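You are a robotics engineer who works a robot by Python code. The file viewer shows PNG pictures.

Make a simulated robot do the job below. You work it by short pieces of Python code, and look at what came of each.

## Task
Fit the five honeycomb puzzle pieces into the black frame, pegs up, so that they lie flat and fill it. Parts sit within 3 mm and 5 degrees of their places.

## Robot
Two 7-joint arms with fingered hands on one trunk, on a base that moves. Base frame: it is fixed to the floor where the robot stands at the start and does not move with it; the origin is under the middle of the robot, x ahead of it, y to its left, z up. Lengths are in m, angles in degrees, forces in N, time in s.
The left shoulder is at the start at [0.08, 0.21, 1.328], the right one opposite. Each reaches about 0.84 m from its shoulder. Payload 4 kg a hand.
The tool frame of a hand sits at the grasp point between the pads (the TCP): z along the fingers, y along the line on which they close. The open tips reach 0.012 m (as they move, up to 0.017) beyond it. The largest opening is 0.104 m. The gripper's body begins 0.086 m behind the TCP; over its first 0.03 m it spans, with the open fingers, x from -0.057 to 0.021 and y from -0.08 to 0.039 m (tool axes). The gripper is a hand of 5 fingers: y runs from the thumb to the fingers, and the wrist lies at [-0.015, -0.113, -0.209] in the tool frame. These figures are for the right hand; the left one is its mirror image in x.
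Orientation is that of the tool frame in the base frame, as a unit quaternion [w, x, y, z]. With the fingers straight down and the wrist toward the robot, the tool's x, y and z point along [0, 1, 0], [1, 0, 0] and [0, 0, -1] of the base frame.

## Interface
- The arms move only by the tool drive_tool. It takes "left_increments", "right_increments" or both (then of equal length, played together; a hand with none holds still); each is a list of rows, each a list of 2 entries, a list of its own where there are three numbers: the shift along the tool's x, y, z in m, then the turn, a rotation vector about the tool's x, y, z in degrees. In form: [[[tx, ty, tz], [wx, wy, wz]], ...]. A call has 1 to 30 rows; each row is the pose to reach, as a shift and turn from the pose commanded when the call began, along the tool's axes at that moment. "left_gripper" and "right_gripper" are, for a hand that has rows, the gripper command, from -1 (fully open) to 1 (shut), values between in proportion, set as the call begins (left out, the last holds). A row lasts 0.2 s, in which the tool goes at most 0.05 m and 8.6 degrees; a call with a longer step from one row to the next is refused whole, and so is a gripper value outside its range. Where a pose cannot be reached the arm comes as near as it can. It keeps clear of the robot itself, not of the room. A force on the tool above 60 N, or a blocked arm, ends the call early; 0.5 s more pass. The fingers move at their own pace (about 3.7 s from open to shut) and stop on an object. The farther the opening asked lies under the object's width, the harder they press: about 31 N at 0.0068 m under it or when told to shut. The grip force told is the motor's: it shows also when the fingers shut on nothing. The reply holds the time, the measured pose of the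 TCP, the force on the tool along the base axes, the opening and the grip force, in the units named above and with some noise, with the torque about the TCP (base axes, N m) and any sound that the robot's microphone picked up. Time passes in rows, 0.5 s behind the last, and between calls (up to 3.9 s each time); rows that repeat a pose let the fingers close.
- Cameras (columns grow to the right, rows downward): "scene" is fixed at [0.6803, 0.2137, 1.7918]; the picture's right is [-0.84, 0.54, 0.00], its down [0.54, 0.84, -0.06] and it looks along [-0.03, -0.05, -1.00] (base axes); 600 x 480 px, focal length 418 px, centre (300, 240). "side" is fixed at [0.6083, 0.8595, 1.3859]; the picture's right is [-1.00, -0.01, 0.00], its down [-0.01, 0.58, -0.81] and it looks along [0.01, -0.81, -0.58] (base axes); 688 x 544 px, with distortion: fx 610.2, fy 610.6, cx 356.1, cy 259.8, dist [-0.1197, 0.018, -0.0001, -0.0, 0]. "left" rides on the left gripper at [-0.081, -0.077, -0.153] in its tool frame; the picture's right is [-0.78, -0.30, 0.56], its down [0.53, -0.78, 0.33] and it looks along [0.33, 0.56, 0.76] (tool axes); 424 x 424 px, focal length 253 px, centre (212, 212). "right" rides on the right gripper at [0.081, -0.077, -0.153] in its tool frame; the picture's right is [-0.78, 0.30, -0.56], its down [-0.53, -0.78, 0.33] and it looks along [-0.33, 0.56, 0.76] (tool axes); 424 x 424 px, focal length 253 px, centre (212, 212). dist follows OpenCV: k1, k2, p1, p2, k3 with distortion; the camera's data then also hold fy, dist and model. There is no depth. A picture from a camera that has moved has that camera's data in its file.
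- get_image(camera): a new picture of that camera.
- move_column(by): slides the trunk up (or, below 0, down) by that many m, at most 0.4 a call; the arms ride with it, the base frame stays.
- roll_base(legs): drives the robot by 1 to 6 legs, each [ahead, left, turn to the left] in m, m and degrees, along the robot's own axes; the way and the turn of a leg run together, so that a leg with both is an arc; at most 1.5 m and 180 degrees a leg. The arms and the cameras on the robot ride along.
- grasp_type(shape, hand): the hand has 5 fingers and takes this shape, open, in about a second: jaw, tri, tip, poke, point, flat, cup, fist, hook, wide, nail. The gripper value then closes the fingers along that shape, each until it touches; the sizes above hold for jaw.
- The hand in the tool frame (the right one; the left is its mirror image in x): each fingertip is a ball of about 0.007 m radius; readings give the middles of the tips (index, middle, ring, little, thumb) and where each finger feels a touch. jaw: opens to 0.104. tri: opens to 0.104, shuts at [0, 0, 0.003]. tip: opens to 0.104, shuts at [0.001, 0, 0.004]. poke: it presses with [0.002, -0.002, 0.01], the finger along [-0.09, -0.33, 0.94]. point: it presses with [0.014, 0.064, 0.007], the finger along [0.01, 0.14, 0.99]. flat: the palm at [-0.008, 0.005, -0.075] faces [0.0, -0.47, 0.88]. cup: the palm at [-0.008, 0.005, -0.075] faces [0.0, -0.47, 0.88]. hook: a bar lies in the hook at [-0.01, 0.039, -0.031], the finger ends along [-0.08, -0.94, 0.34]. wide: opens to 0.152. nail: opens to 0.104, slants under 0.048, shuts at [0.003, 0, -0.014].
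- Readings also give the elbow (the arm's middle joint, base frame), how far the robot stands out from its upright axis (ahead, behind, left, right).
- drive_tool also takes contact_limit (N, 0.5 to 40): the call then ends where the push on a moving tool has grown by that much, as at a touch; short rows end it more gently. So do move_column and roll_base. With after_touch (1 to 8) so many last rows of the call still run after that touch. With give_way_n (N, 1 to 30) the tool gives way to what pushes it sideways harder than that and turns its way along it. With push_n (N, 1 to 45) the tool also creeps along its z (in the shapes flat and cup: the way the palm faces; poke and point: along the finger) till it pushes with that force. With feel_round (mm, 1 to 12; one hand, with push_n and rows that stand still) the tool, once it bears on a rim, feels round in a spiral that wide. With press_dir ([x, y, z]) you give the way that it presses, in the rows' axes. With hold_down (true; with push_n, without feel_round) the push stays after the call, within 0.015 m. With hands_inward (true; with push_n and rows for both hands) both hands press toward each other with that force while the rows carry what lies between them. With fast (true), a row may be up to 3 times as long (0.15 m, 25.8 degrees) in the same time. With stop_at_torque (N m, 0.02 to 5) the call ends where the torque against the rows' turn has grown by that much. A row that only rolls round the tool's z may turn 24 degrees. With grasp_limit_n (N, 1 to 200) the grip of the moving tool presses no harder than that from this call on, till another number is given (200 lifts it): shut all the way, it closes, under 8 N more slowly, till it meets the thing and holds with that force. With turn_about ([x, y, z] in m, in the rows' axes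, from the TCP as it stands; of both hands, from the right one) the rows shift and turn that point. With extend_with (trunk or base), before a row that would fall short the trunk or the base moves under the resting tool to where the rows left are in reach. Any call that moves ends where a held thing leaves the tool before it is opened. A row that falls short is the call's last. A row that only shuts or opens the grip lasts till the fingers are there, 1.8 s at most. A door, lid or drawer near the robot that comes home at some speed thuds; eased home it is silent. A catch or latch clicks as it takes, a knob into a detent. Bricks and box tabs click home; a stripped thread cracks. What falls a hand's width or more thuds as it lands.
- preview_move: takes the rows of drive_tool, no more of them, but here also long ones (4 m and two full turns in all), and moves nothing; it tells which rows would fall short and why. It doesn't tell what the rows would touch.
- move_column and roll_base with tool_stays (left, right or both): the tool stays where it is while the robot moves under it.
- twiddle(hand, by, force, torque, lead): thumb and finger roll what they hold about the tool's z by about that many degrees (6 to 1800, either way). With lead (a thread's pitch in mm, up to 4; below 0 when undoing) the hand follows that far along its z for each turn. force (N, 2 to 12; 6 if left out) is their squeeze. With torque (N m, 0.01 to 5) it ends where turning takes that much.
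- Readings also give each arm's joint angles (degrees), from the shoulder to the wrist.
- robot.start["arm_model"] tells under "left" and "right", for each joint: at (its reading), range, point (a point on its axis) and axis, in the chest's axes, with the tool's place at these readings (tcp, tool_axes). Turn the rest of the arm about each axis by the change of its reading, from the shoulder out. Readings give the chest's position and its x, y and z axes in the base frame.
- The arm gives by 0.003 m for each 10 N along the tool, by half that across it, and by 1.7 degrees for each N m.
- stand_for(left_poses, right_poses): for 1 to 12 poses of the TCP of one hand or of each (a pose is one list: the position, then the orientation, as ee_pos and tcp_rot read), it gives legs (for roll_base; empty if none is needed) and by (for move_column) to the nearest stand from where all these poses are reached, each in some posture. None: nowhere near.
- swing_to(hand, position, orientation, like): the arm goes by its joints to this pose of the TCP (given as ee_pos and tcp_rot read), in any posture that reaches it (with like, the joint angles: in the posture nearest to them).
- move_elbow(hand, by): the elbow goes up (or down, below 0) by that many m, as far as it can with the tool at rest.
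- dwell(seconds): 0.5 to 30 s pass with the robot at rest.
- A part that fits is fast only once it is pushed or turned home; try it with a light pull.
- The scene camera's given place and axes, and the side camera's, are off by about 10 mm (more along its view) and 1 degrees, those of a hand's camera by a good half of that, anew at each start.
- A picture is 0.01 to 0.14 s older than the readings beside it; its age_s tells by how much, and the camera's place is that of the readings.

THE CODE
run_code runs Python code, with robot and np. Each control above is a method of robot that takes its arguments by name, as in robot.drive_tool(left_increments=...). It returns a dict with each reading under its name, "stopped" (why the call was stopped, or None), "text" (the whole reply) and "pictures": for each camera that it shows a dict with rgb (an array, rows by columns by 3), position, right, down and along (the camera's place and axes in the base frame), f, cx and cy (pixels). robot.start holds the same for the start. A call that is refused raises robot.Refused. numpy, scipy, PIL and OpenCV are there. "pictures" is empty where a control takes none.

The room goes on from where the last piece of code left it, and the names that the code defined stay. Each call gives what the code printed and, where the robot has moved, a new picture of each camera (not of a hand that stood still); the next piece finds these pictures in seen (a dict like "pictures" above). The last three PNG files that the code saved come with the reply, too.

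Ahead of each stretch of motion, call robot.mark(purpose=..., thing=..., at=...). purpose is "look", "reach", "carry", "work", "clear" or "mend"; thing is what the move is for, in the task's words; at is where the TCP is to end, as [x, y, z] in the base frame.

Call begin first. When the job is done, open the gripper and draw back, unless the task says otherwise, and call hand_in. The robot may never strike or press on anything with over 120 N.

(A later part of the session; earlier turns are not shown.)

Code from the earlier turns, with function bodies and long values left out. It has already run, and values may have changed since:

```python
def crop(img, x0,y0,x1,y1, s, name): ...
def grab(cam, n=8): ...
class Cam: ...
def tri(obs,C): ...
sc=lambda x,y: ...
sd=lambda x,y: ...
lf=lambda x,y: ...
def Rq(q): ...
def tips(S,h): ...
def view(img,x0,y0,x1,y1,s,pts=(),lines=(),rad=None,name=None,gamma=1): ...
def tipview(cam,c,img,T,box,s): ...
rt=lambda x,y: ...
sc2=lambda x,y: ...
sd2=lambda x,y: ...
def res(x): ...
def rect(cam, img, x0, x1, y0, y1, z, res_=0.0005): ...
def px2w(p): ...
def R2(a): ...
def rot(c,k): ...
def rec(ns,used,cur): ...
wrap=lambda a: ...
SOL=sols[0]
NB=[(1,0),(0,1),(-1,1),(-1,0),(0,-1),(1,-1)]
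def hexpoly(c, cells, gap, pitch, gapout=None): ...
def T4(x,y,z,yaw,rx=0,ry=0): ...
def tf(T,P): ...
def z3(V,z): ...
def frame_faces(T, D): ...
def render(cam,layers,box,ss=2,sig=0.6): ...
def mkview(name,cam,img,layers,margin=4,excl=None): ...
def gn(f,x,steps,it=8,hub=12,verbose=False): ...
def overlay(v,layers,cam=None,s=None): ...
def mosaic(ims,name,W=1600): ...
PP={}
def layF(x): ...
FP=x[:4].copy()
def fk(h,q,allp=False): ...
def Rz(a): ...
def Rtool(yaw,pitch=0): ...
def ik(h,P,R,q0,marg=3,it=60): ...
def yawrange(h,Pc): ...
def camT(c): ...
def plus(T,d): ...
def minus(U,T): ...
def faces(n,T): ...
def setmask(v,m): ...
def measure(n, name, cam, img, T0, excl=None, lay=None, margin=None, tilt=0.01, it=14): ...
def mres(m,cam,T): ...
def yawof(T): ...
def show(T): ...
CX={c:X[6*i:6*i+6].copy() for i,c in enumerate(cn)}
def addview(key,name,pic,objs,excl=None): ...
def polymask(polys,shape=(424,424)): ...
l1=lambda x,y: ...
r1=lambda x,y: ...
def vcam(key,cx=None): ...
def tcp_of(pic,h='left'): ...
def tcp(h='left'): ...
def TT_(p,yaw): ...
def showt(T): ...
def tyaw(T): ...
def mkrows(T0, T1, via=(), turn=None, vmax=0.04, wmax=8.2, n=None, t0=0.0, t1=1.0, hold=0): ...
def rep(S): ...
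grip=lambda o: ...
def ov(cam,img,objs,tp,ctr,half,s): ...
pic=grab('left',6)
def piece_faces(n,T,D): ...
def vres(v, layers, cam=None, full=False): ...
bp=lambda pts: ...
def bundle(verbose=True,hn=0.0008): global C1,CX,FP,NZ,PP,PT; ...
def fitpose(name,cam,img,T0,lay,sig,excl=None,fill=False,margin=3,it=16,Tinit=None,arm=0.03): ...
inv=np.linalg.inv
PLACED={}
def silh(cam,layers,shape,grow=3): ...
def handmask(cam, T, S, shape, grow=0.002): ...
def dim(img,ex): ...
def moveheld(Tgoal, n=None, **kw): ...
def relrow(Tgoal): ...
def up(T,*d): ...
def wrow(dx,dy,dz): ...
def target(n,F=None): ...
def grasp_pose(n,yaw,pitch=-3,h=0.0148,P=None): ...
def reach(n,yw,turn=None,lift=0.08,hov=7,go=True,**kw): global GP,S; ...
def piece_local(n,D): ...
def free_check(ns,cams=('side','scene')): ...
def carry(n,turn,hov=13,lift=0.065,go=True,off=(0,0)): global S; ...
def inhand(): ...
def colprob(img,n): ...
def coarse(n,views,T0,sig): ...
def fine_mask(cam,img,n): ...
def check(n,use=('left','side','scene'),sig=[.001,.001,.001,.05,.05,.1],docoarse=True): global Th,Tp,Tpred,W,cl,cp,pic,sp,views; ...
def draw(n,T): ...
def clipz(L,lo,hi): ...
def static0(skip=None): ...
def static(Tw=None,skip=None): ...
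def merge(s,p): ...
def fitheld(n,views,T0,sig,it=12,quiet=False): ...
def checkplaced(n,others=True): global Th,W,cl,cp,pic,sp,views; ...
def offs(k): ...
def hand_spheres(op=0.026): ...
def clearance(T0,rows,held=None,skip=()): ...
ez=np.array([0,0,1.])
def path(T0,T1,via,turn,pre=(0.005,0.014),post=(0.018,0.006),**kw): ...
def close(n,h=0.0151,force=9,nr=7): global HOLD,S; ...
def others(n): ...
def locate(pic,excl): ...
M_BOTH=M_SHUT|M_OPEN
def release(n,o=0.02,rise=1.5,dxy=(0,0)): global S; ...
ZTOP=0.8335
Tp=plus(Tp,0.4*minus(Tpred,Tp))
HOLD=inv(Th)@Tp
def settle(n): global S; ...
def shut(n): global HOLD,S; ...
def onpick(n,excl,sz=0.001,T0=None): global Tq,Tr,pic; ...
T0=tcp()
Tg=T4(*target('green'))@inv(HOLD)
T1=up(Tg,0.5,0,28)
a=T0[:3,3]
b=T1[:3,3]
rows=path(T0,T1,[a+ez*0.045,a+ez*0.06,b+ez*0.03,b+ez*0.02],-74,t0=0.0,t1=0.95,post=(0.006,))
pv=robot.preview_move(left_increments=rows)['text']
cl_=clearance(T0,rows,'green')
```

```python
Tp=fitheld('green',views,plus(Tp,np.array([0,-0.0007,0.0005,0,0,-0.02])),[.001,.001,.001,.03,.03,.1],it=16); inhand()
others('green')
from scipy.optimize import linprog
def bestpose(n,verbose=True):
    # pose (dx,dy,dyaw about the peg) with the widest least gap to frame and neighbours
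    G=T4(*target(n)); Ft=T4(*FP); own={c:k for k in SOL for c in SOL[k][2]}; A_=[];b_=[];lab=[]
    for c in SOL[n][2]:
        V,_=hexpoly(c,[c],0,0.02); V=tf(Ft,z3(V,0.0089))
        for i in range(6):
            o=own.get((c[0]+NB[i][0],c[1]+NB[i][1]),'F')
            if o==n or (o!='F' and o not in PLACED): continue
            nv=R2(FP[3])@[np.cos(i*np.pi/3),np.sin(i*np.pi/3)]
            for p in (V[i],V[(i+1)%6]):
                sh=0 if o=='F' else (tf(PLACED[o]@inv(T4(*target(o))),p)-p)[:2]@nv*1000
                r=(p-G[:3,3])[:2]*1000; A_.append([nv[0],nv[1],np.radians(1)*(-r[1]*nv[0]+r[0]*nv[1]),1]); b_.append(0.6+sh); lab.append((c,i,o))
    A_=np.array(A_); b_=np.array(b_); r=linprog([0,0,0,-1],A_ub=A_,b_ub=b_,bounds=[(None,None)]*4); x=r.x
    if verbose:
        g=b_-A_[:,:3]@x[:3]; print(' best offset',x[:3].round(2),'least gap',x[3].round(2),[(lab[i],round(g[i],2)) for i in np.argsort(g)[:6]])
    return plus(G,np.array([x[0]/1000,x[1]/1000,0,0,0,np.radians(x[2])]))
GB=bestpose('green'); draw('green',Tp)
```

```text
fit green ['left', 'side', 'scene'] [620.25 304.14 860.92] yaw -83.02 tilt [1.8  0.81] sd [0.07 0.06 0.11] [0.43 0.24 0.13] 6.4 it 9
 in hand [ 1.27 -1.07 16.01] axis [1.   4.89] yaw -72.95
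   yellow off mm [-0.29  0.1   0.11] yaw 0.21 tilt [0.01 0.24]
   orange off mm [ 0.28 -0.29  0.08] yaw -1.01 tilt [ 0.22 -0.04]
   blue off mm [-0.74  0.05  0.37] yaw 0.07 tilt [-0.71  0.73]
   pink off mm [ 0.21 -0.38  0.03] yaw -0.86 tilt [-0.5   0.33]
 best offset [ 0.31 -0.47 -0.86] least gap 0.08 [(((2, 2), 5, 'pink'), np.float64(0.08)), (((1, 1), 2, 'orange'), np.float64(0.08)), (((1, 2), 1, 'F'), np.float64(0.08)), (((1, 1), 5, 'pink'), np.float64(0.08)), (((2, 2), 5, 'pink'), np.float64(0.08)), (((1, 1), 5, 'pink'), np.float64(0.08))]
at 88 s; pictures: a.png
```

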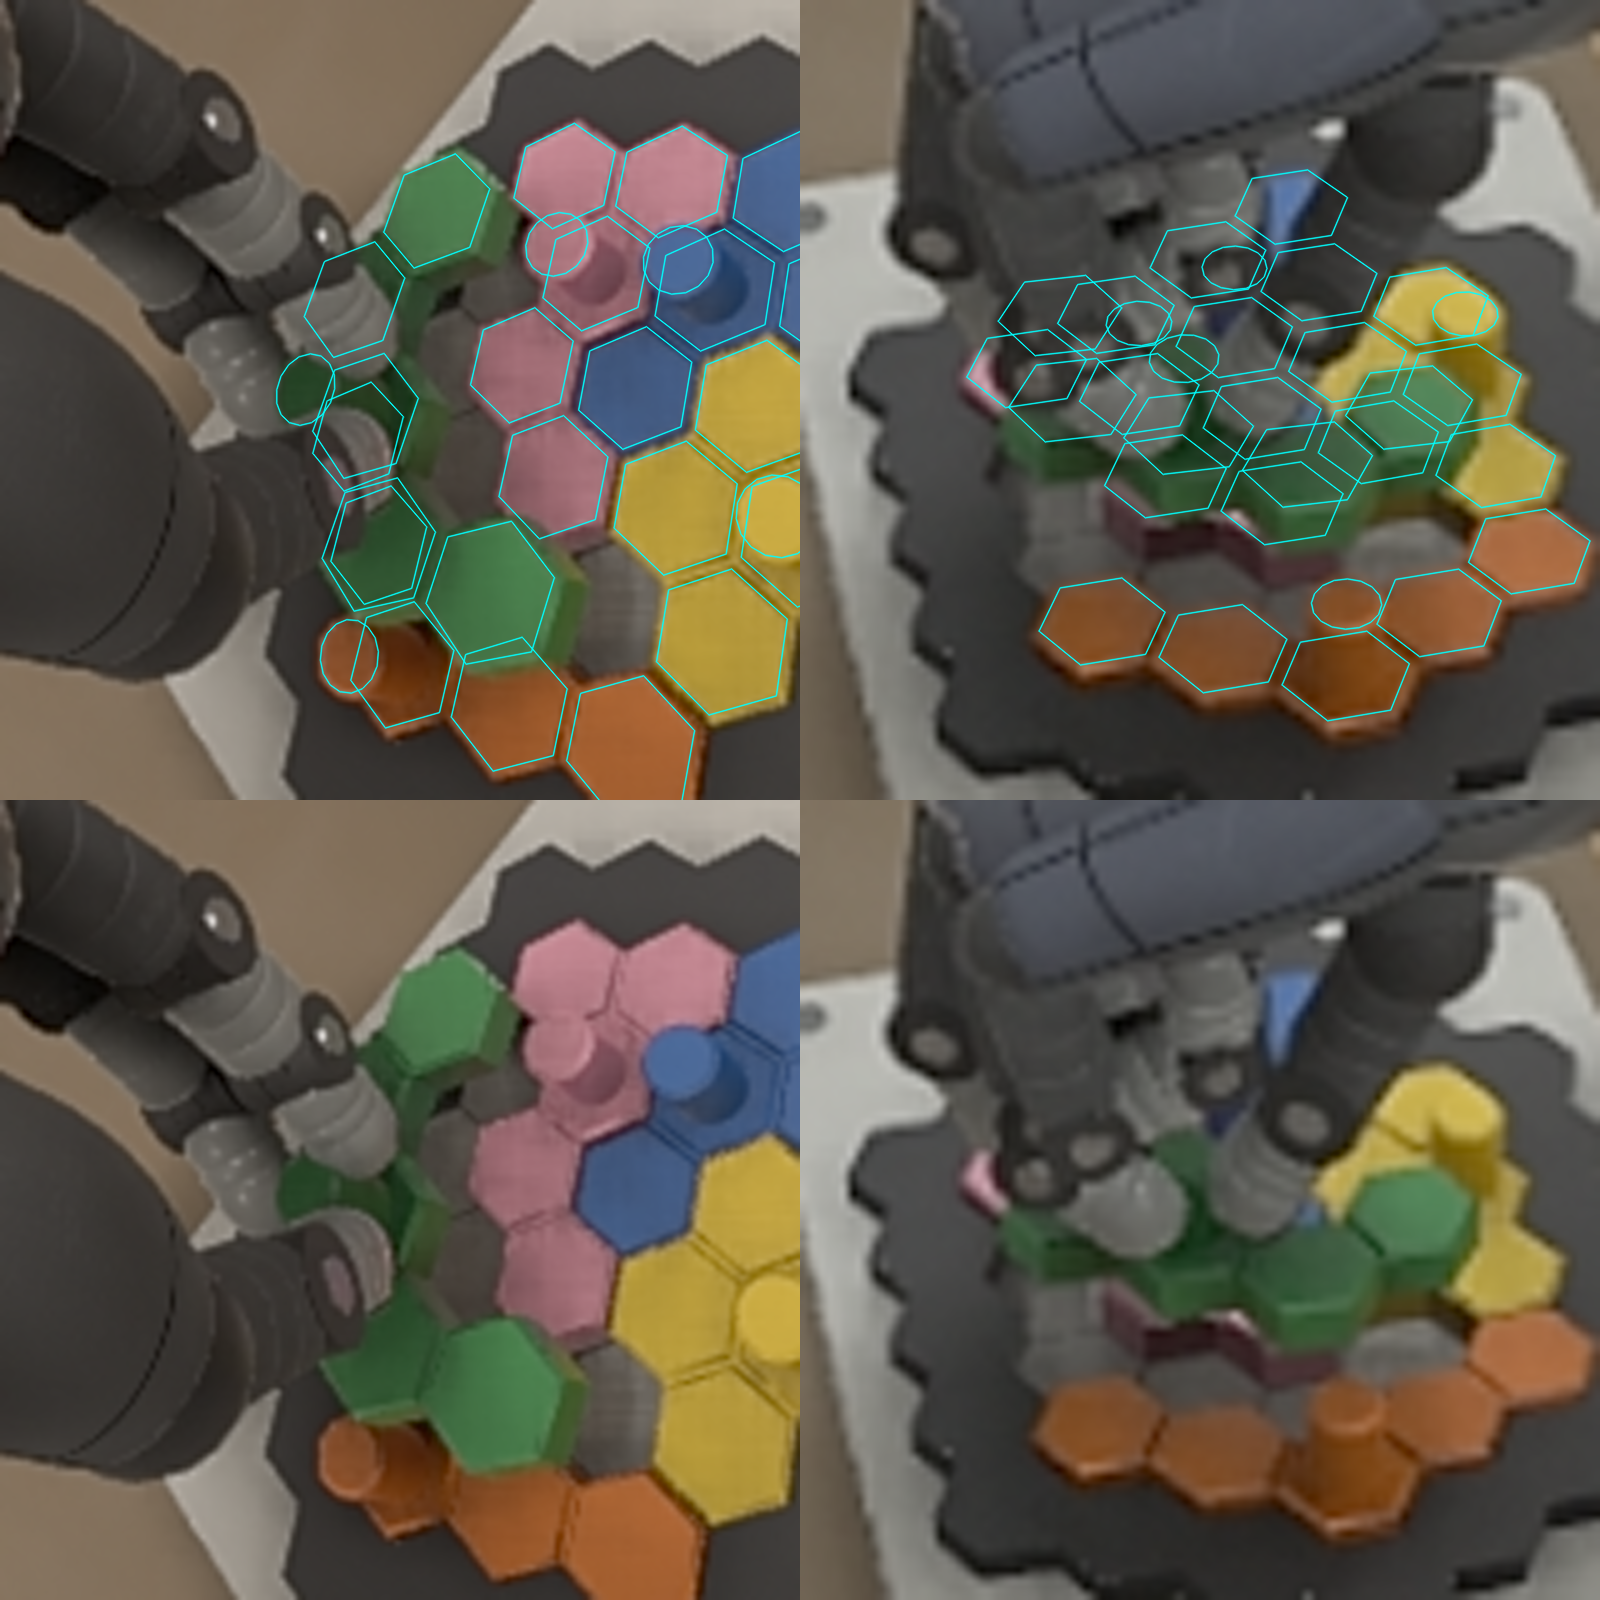

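```python
fitheld('green',views[:1],Tp,[.001,.001,.001,.03,.03,.1])
HOLD=inv(Th)@Tp; G=plus(GB,np.array([-0.0001,0.00005,0,0,0,np.radians(0.15)]))
G0=up(G,0,0,25.5); rows=[relrow(plus(Tp,0.5*minus(G0,Tp))),relrow(G0),relrow(up(G,0,0,20.5)),relrow(up(G,0,0,15.5)),relrow(up(G,0,0,12.5)),relrow(up(G,0,0,11))]
pv=robot.preview_move(left_increments=rows)['text']; print(pv.split('\n')[0],clearance(Th,rows,'green'))
if pv.startswith('every row'):
    S=robot.drive_tool(left_increments=rows,contact_limit=3); rep(S)
    check('green',sig=[.001,.001,.001,.03,.03,.05],docoarse=False); others('green'); bestpose('green'); print('aim',show(G))
    fitheld('green',views[:1],Tp,[.001,.001,.001,.03,.03,.1])
```

```text
fit green ['left'] [619.95 303.92 861.48] yaw -82.87 tilt [2.32 0.92] sd [0.2  0.13 0.36] [0.56 0.44 0.22] 6.7 it 3
every row is in reach {'pink': 2, 'yellow': 17, 'orange': 2, 'blue': 20}
stopped None t 89.3 F [0.0, 0.8, -0.3] M [0.01, -0.01, -0.01] open 0.0039 grip 9.7 q [76.2, -18.6, -19.3, 105.9, 32.3, -69.6, -70.1]
 tips [[-0.0078, 0.0067, 0.0037], [0.0087, 0.0057, 0.0041], [0.0001, -0.01, 0.0017]] {'left_touch': [[-0.0054, 0.0042, 0.0024], [0.0056, 0.0046, 0.0032], None, None, [0.0012, -0.0049, 0.0026]], "left joints allow a turn about the tool's z of": [240.0, -70.0]}
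 tcp [620.51 303.32 861.12] yaw -4.36 tilt [-4.84 -0.73] [0.6195, 0.303, 0.8605] chest [0.2835, -0.0308, 1.327]
 hand corr [-1.07  0.23 -0.99] [ 0.09 -0.07 -0.03] sd [0.02 0.01 0.03] 5.0
 pred [619.82 305.08 844.17] yaw -77.34 tilt [ 0.05 -0.19]
 fit green ['left', 'side', 'scene'] [619.74 304.77 844.78] yaw -77.87 tilt [-0.98  0.26] sd [0.07 0.06 0.11] [0.39 0.22 0.13] 5.0 it 5
 goal [619.55 305.01 833.5 ] yaw -76.64 tilt [0. 0.]
 in hand [ 0.97 -1.08 15.39] axis [1.37 3.83] yaw -73.46
   yellow off mm [-0.31  0.16  0.17] yaw 0.19 tilt [-0.24  0.27]
   orange off mm [ 0.28 -0.35 -0.1 ] yaw -1.11 tilt [0.25 0.25]
   blue off mm [-0.68  0.03  0.43] yaw 0.08 tilt [-1.09  0.74]
   pink off mm [-0.6  -0.57  1.16] yaw -0.84 tilt [-0.37  0.19]
 best offset [-0.11 -0.53 -1.04] least gap 0.33 [(((2, 2), 5, 'pink'), np.float64(0.33)), (((2, -1), 0, 'yellow'), np.float64(0.33)), (((1, 1), 2, 'orange'), np.float64(0.33)), (((1, 2), 3, 'orange'), np.float64(0.33)), (((1, 1), 2, 'orange'), np.float64(0.34)), (((1, 2), 3, 'orange'), np.float64(0.34))]
aim [619.75 304.59 833.5 ] yaw -77.36 tilt [0. 0.]
 fit green ['left'] [619.03 304.19 846.08] yaw -77.43 tilt [0.17 0.11] sd [0.19 0.16 0.34] [0.42 0.39 0.2 ] 5.1 it 8
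at 89 s; pictures: scene, left, side, a.png
```

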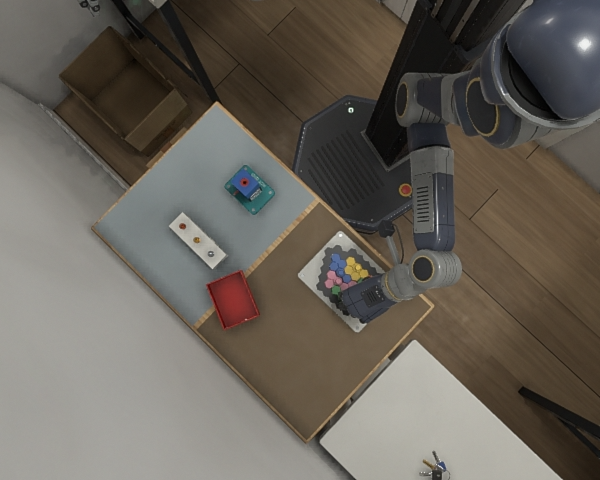

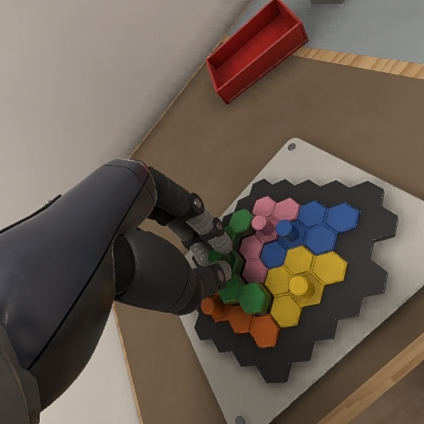

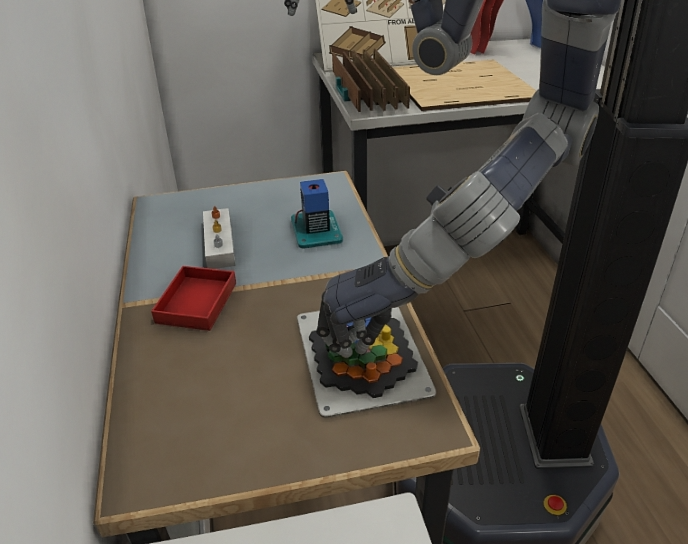

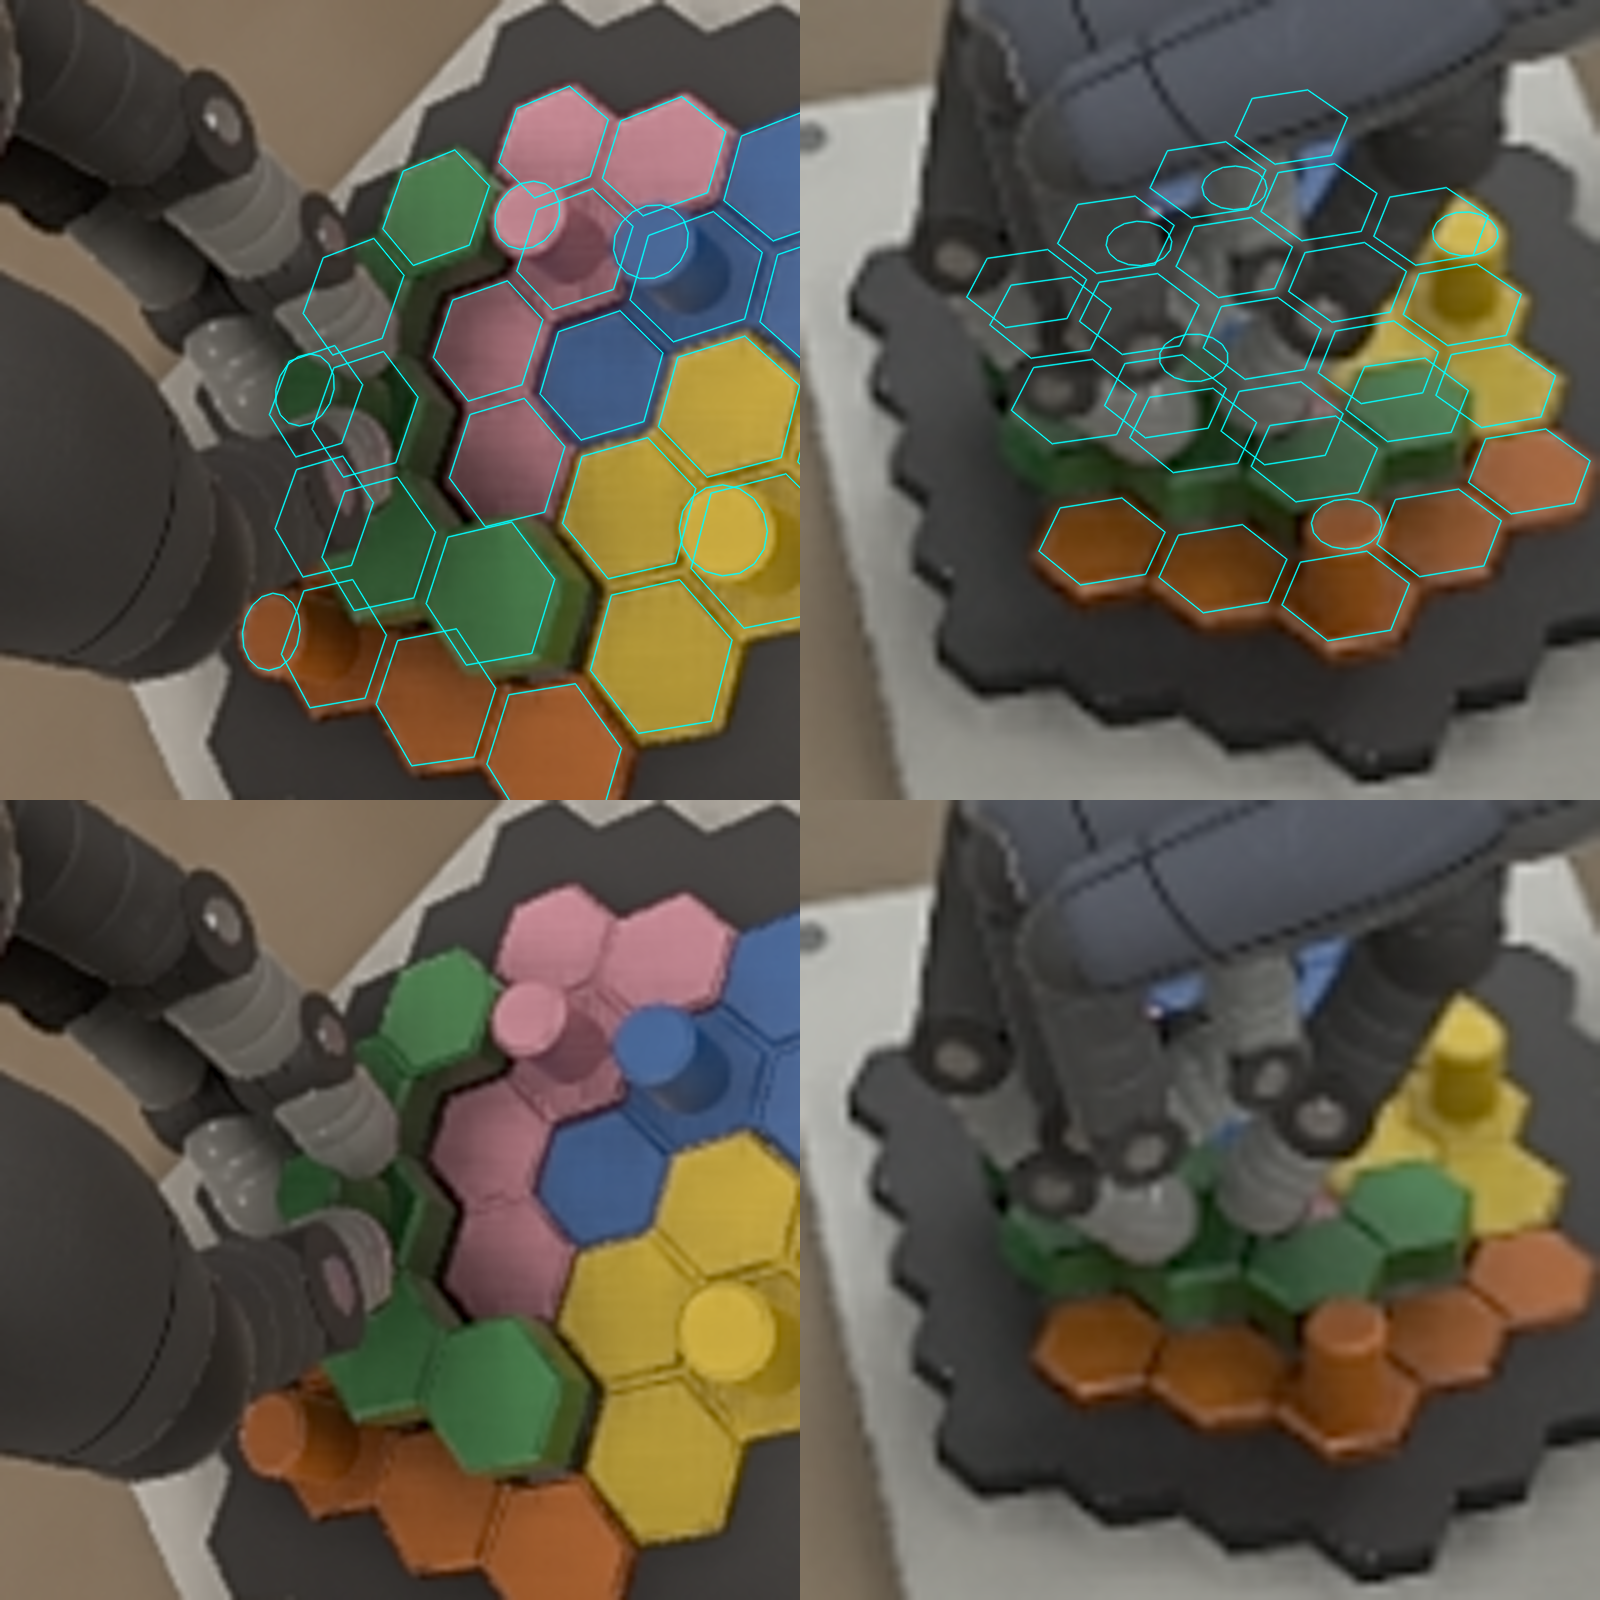

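```python
PLACED['pink']=plus(T4(*target('pink')),np.array([0.0001,-0.00035,0,0,0,np.radians(-0.8)]))
Tp=plus(Tp,0.3*minus(Tpred,Tp)); HOLD=inv(Th)@Tp
d=(G[:3,3]-Tp[:3,3])*1000; print(d)
rows=[wrow(d[0],d[1],d[2]+z) for z in (10,8.7,7.4,6,4,2,0.6,-0.5)]
S=robot.drive_tool(left_increments=rows,contact_limit=2.5); rep(S)
check('green',sig=[.0005,.0005,.001,.03,.03,.05],docoarse=False); others('green'); draw('green',Tp)
```

```text
[-8.58983631e-03 -2.68863691e-01 -1.10954928e+01]
stopped stopped in row 8 (left hand): the force on the tool changed by as much as was asked; the commanded pose now lies on the row's line, as far along as the tool got t 91.5 F [-0.1, 0.4, -1.2] M [0.0, -0.02, 0.0] open 0.0042 grip 8.7 q [76.0, -18.7, -19.0, 104.4, 32.7, -68.3, -71.2]
 tips [[-0.0078, 0.0067, 0.0037], [0.0093, 0.0056, 0.003], [0.0001, -0.0111, 0.003]] {'left_touch': [[-0.004, 0.0039, 0.0029], [0.0048, 0.0042, 0.004], None, None, [0.0, -0.0046, 0.0034]], "left joints allow a turn about the tool's z of": [240.0, -60.0], 'stopped in row 8 (left hand)': "the force on the tool changed by as much as was asked; the commanded pose now lies on the row's line, as far along as the tool got"}
 tcp [620.08 301.97 852.98] yaw -4.45 tilt [-4.7  -0.57] [0.6192, 0.3039, 0.8529] chest [0.2836, -0.0309, 1.327]
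 hand corr [-0.61  1.18 -1.4 ] [ 0.06 -0.1   0.02] sd [0.01 0.01 0.03] 4.9
 pred [619.73 304.44 836.04] yaw -77.75 tilt [-0.57  0.3 ]
 fit green ['left', 'side', 'scene'] [619.43 304.35 836.3 ] yaw -77.58 tilt [-1.55  0.98] sd [0.06 0.04 0.11] [0.32 0.19 0.07] 5.2 it 11
 goal [619.55 305.01 833.5 ] yaw -76.64 tilt [0. 0.]
 in hand [ 0.96 -1.35 15.28] axis [1.86 3.13] yaw -73.1
   yellow off mm [-0.35  0.06  0.07] yaw -0.09 tilt [0.35 0.01]
   orange off mm [ 0.29 -0.31 -0.01] yaw -1.07 tilt [0.26 0.14]
   blue off mm [-0.69  0.07  0.75] yaw -0.14 tilt [-1.23  0.78]
   pink off mm [ 0.13 -0.31 -0.18] yaw -0.9 tilt [-0.28  0.06]
at 91 s; pictures: scene, left, side, a.png
```

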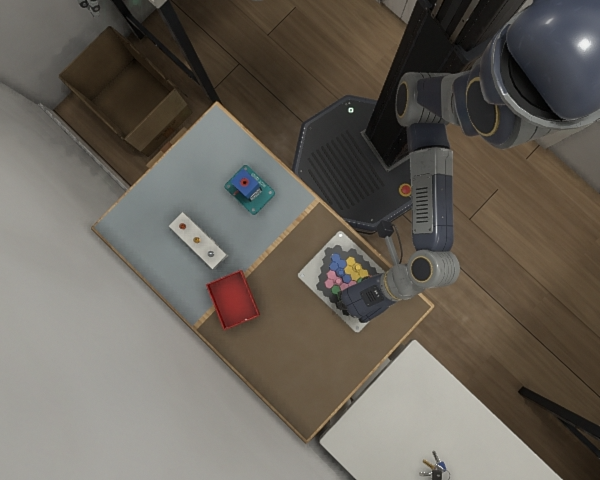

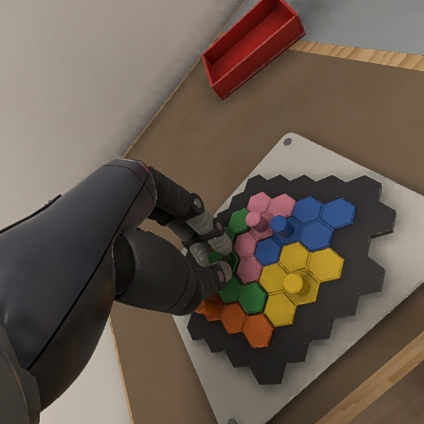

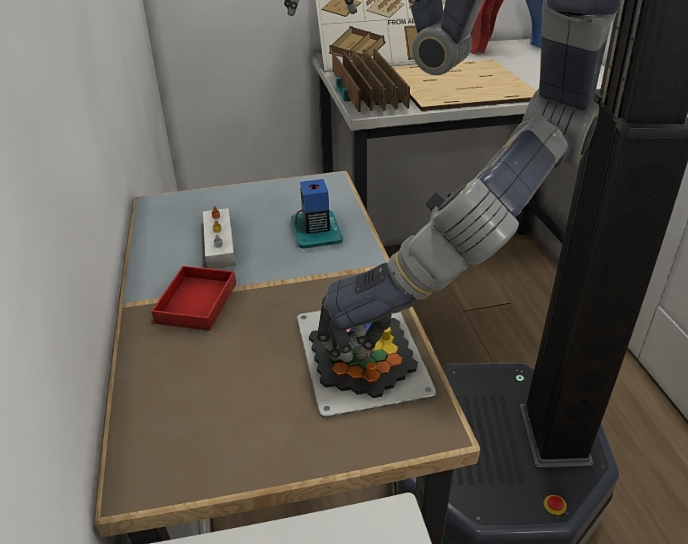

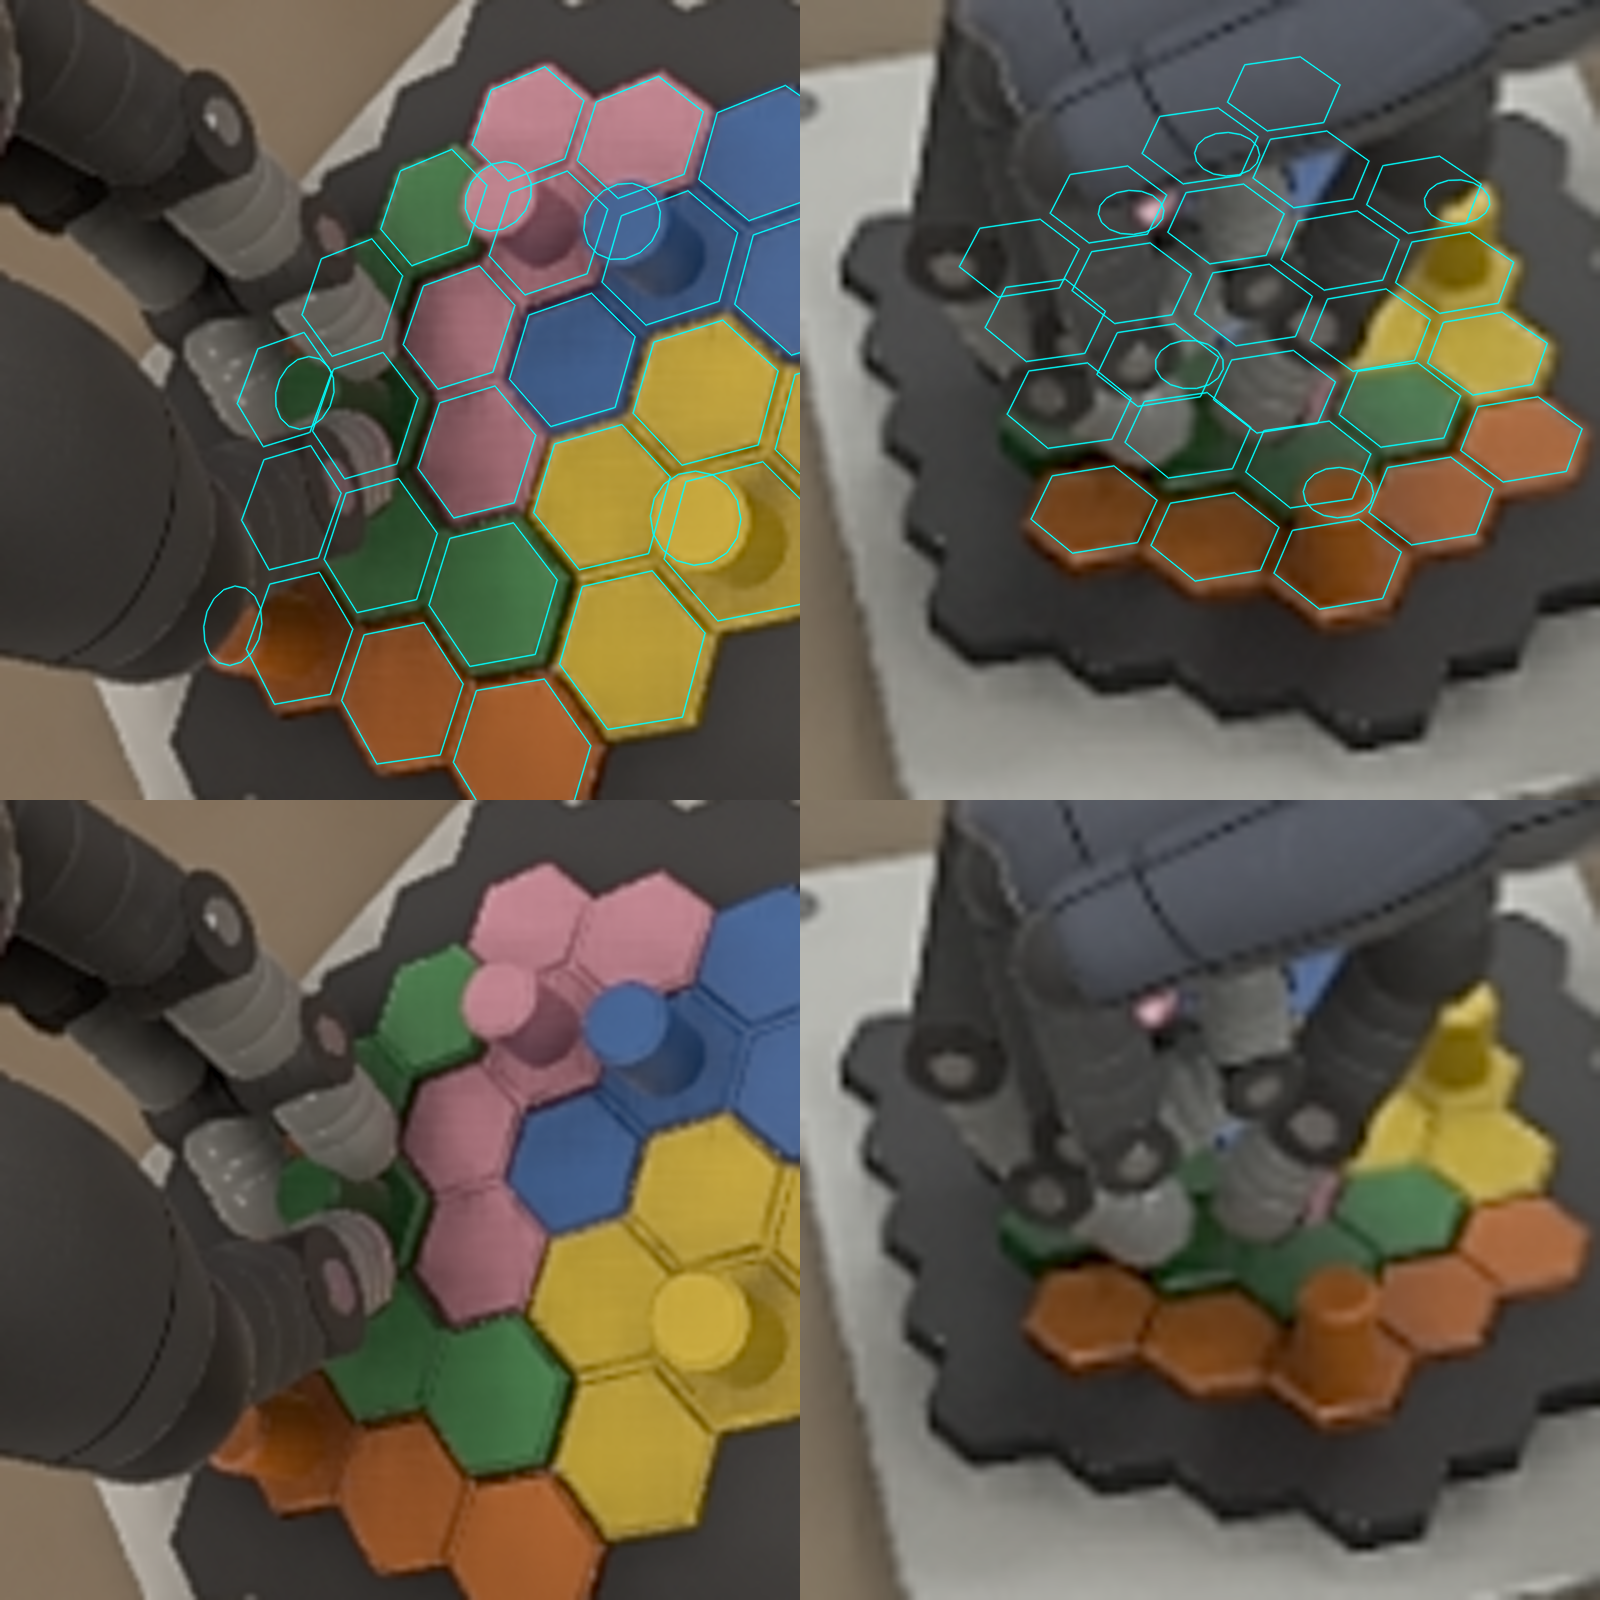

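```python
robot.mark(purpose='work',thing='green puzzle piece',at=(Th[:3,3]-[0,0,0.003]).tolist())
S=robot.drive_tool(left_increments=[wrow(0.1,0.1,-1.2),wrow(0.2,0.2,-2.3),wrow(0.2,0.2,-3.3)],contact_limit=5); rep(S)
HOLD=inv(Th)@Tp
check('green',sig=[.0005,.0005,.001,.03,.03,.05],docoarse=False)
```

```text
stopped None t 92.9 F [-1.6, 0.4, 2.9] M [-0.03, 0.0, 0.0] open 0.0043 grip 8.6 q [75.9, -18.6, -19.0, 103.6, 32.9, -67.8, -71.4]
 tips [[-0.0078, 0.0067, 0.0037], [0.0093, 0.0056, 0.003], [0.0001, -0.0111, 0.003]] {'left_touch': [[-0.0049, 0.0033, 0.0033], [0.0044, 0.0034, 0.0034], None, None, [0.001, -0.0052, 0.003]], "left joints allow a turn about the tool's z of": [240.0, -60.0]}
 tcp [620.44 302.55 849.66] yaw -4.41 tilt [-4.74 -0.66] [0.6197, 0.3046, 0.8496] chest [0.2833, -0.0311, 1.3271]
 hand corr [-0.41  0.83 -0.94] [ 0.02 -0.13 -0.01] sd [0.01 0.01 0.03] 4.9
 pred [620.02 304.6  833.44] yaw -77.58 tilt [-1.61  0.94]
 fit green ['left', 'side', 'scene'] [619.96 304.65 833.62] yaw -77.44 tilt [-0.79  0.6 ] sd [0.07 0.07 0.16] [0.4  0.22 0.12] 5.2 it 4
 goal [619.55 305.01 833.5 ] yaw -76.64 tilt [0. 0.]
 in hand [ 1.01 -1.4  15.1 ] axis [1.58 3.98] yaw -72.99
at 93 s; pictures: scene, left, side, a.png
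```

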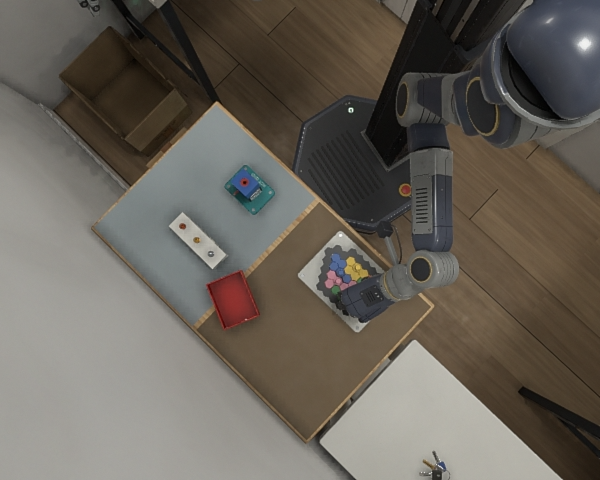

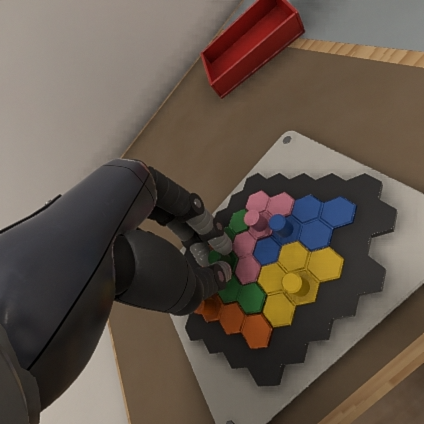

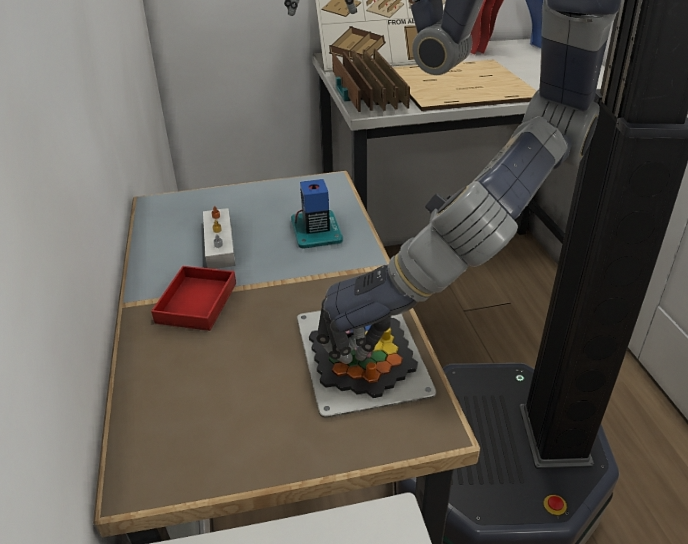

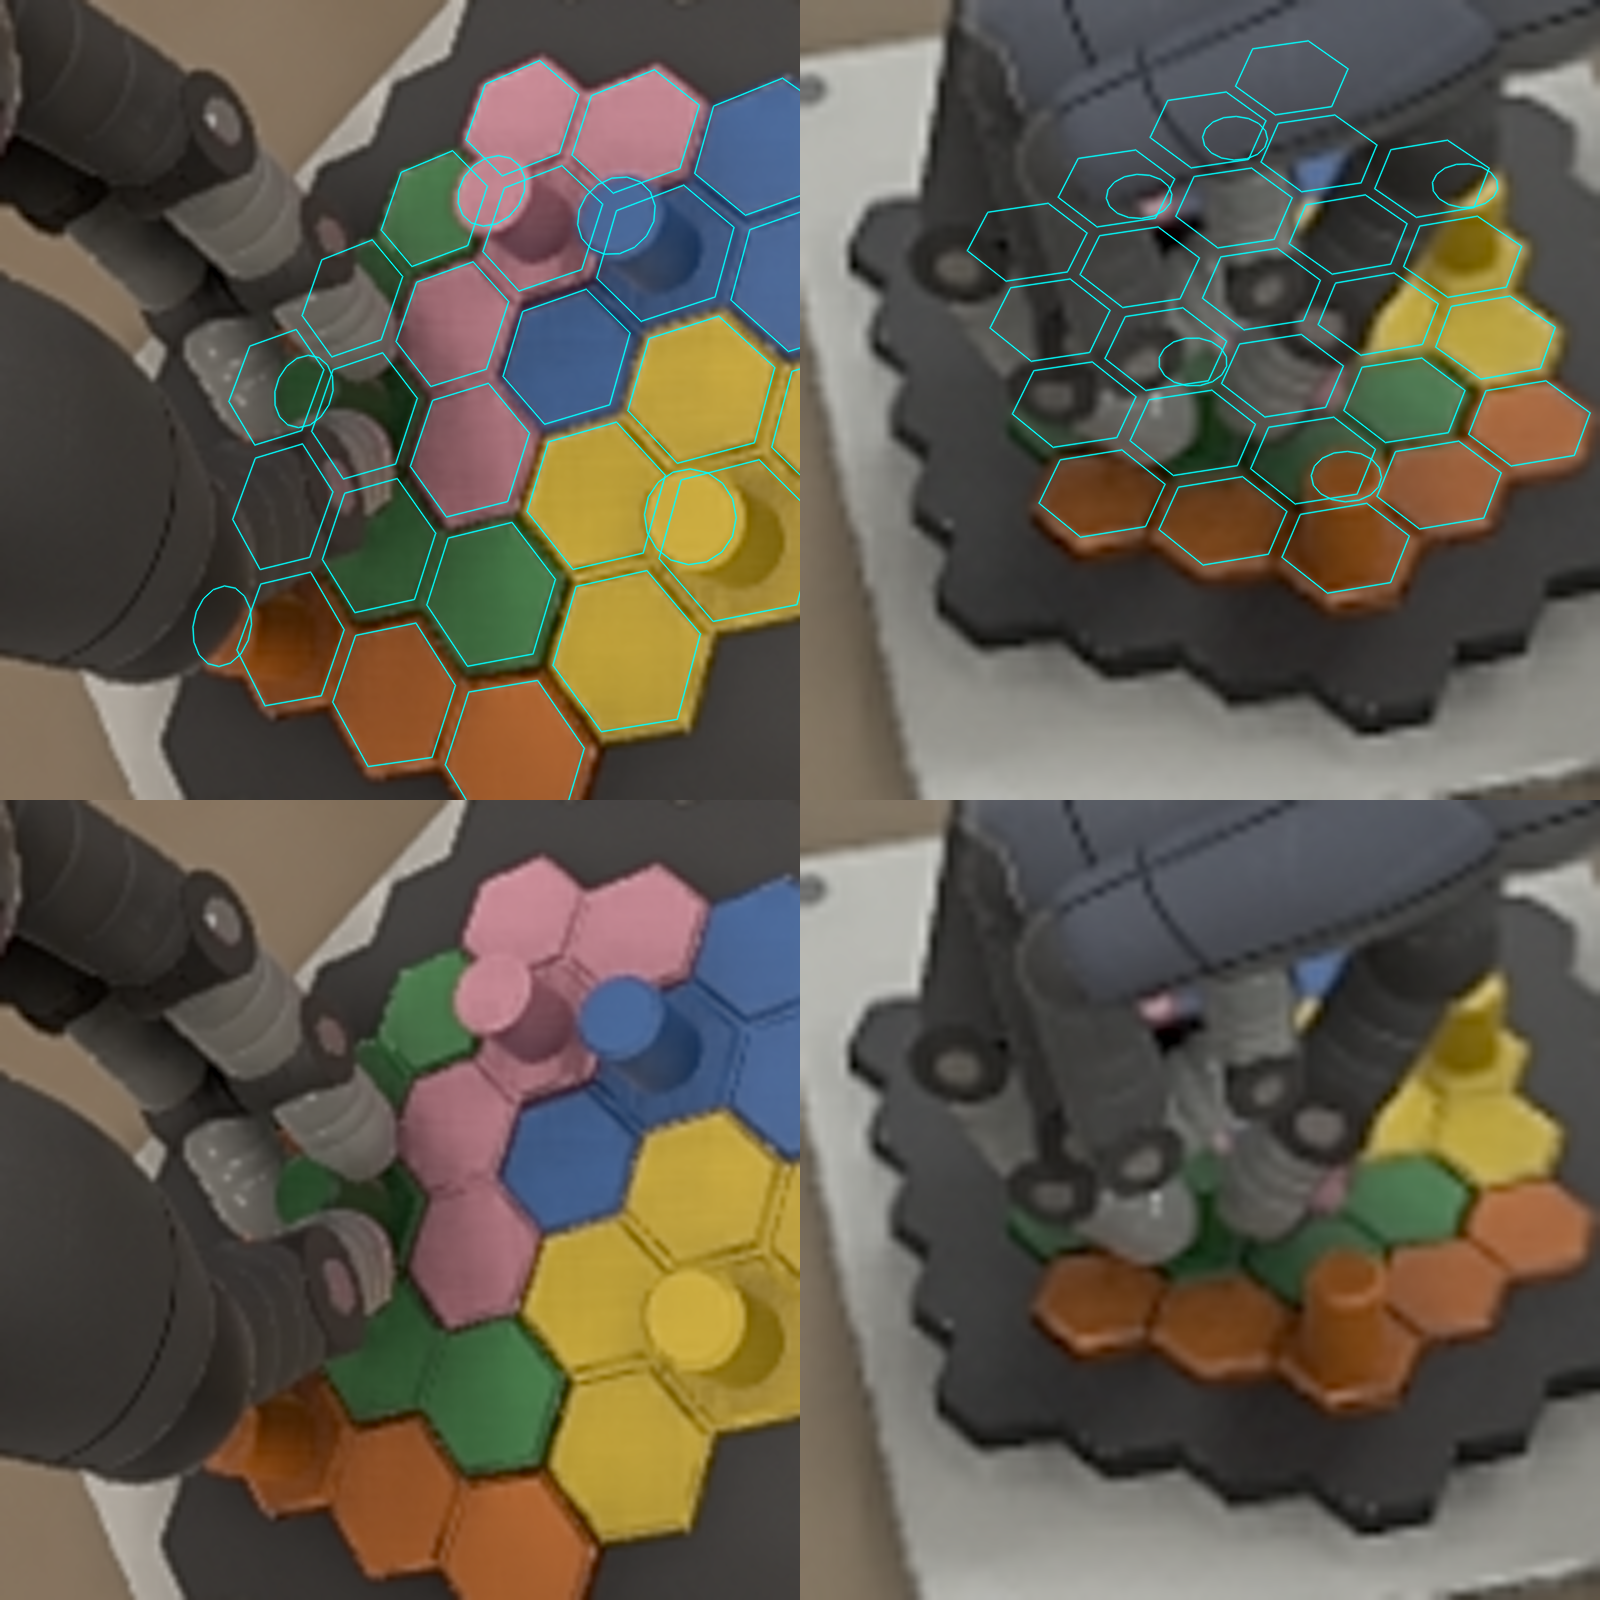

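```python
PLACED['green']=Tp
release('green',o=0.016,rise=2.0)
T0=tcp(); a=T0[:3,3]; T1=TT_([0.655,0.36,1.03],-4); b=T1[:3,3]
rows=[[(T0[:3,:3].T@[0,0,h]).tolist(),[0,0,0]] for h in (0.006,0.016)]
A0=up(T0,0,0,16); more=mkrows(A0,T1,via=[a+ez*0.07,a+ez*0.12],vmax=0.032)
rows+=[[(np.array(r[0])+rows[1][0]).tolist(),r[1]] for r in more]
pv=robot.preview_move(left_increments=rows)['text']; print(pv.split('\n')[0],clearance(T0,rows))
if pv.startswith('every row'):
    robot.mark(purpose='clear',thing='green puzzle piece',at=b.tolist())
    S=robot.drive_tool(left_increments=rows,left_gripper=-1); rep(S)
    pic=grab('left',8); sp=grab('side',6); cp=grab('scene',6)
    mosaic([view(sp['rgb'],295,290,435,420,5,gamma=0.8),view(cp['rgb'],300,232,400,332,6,gamma=0.8),view(pic['rgb'],244,244,424,424,4,gamma=0.8)],'a.png',W=1400)
```

```text
stopped None t 94.8 F [0.0, 0.8, -0.6] M [-0.05, -0.02, -0.03] open 0.0171 grip 0.1 q [75.8, -18.8, -18.9, 103.9, 32.8, -67.9, -71.4]
 tips [[-0.0088, 0.0149, 0.004], [0.0092, 0.0141, 0.0035], [0.0009, -0.0154, 0.003]] {"left joints allow a turn about the tool's z of": [240.0, -60.0]}
 tcp [620.61 303.97 849.94] yaw -4.33 tilt [-4.73 -0.66] [0.6188, 0.3035, 0.8492] chest [0.2835, -0.031, 1.327]
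every row is in reach {'green': 3, 'pink': 16, 'yellow': 30, 'orange': 9, 'blue': 35}
stopped None t 97.3 F [0.1, 0.6, 0.1] M [-0.01, 0.0, 0.0] open 0.0971 grip 0.2 q [72.2, 14.9, -25.9, 116.2, 34.3, -100.3, -34.2]
 tips [[-0.0088, 0.0564, 0.0028], [0.0096, 0.0596, 0.0038], [0.0002, -0.0587, 0.0012]] {"left joints allow a turn about the tool's z of": [190.0, -90.0]}
 tcp [ 654.69  360.29 1029.9 ] yaw -4.01 tilt [-0.05 -0.1 ] [0.653, 0.3606, 1.0294] chest [0.284, -0.0296, 1.3275]
at 98 s; pictures: scene, left, side, a.png
```

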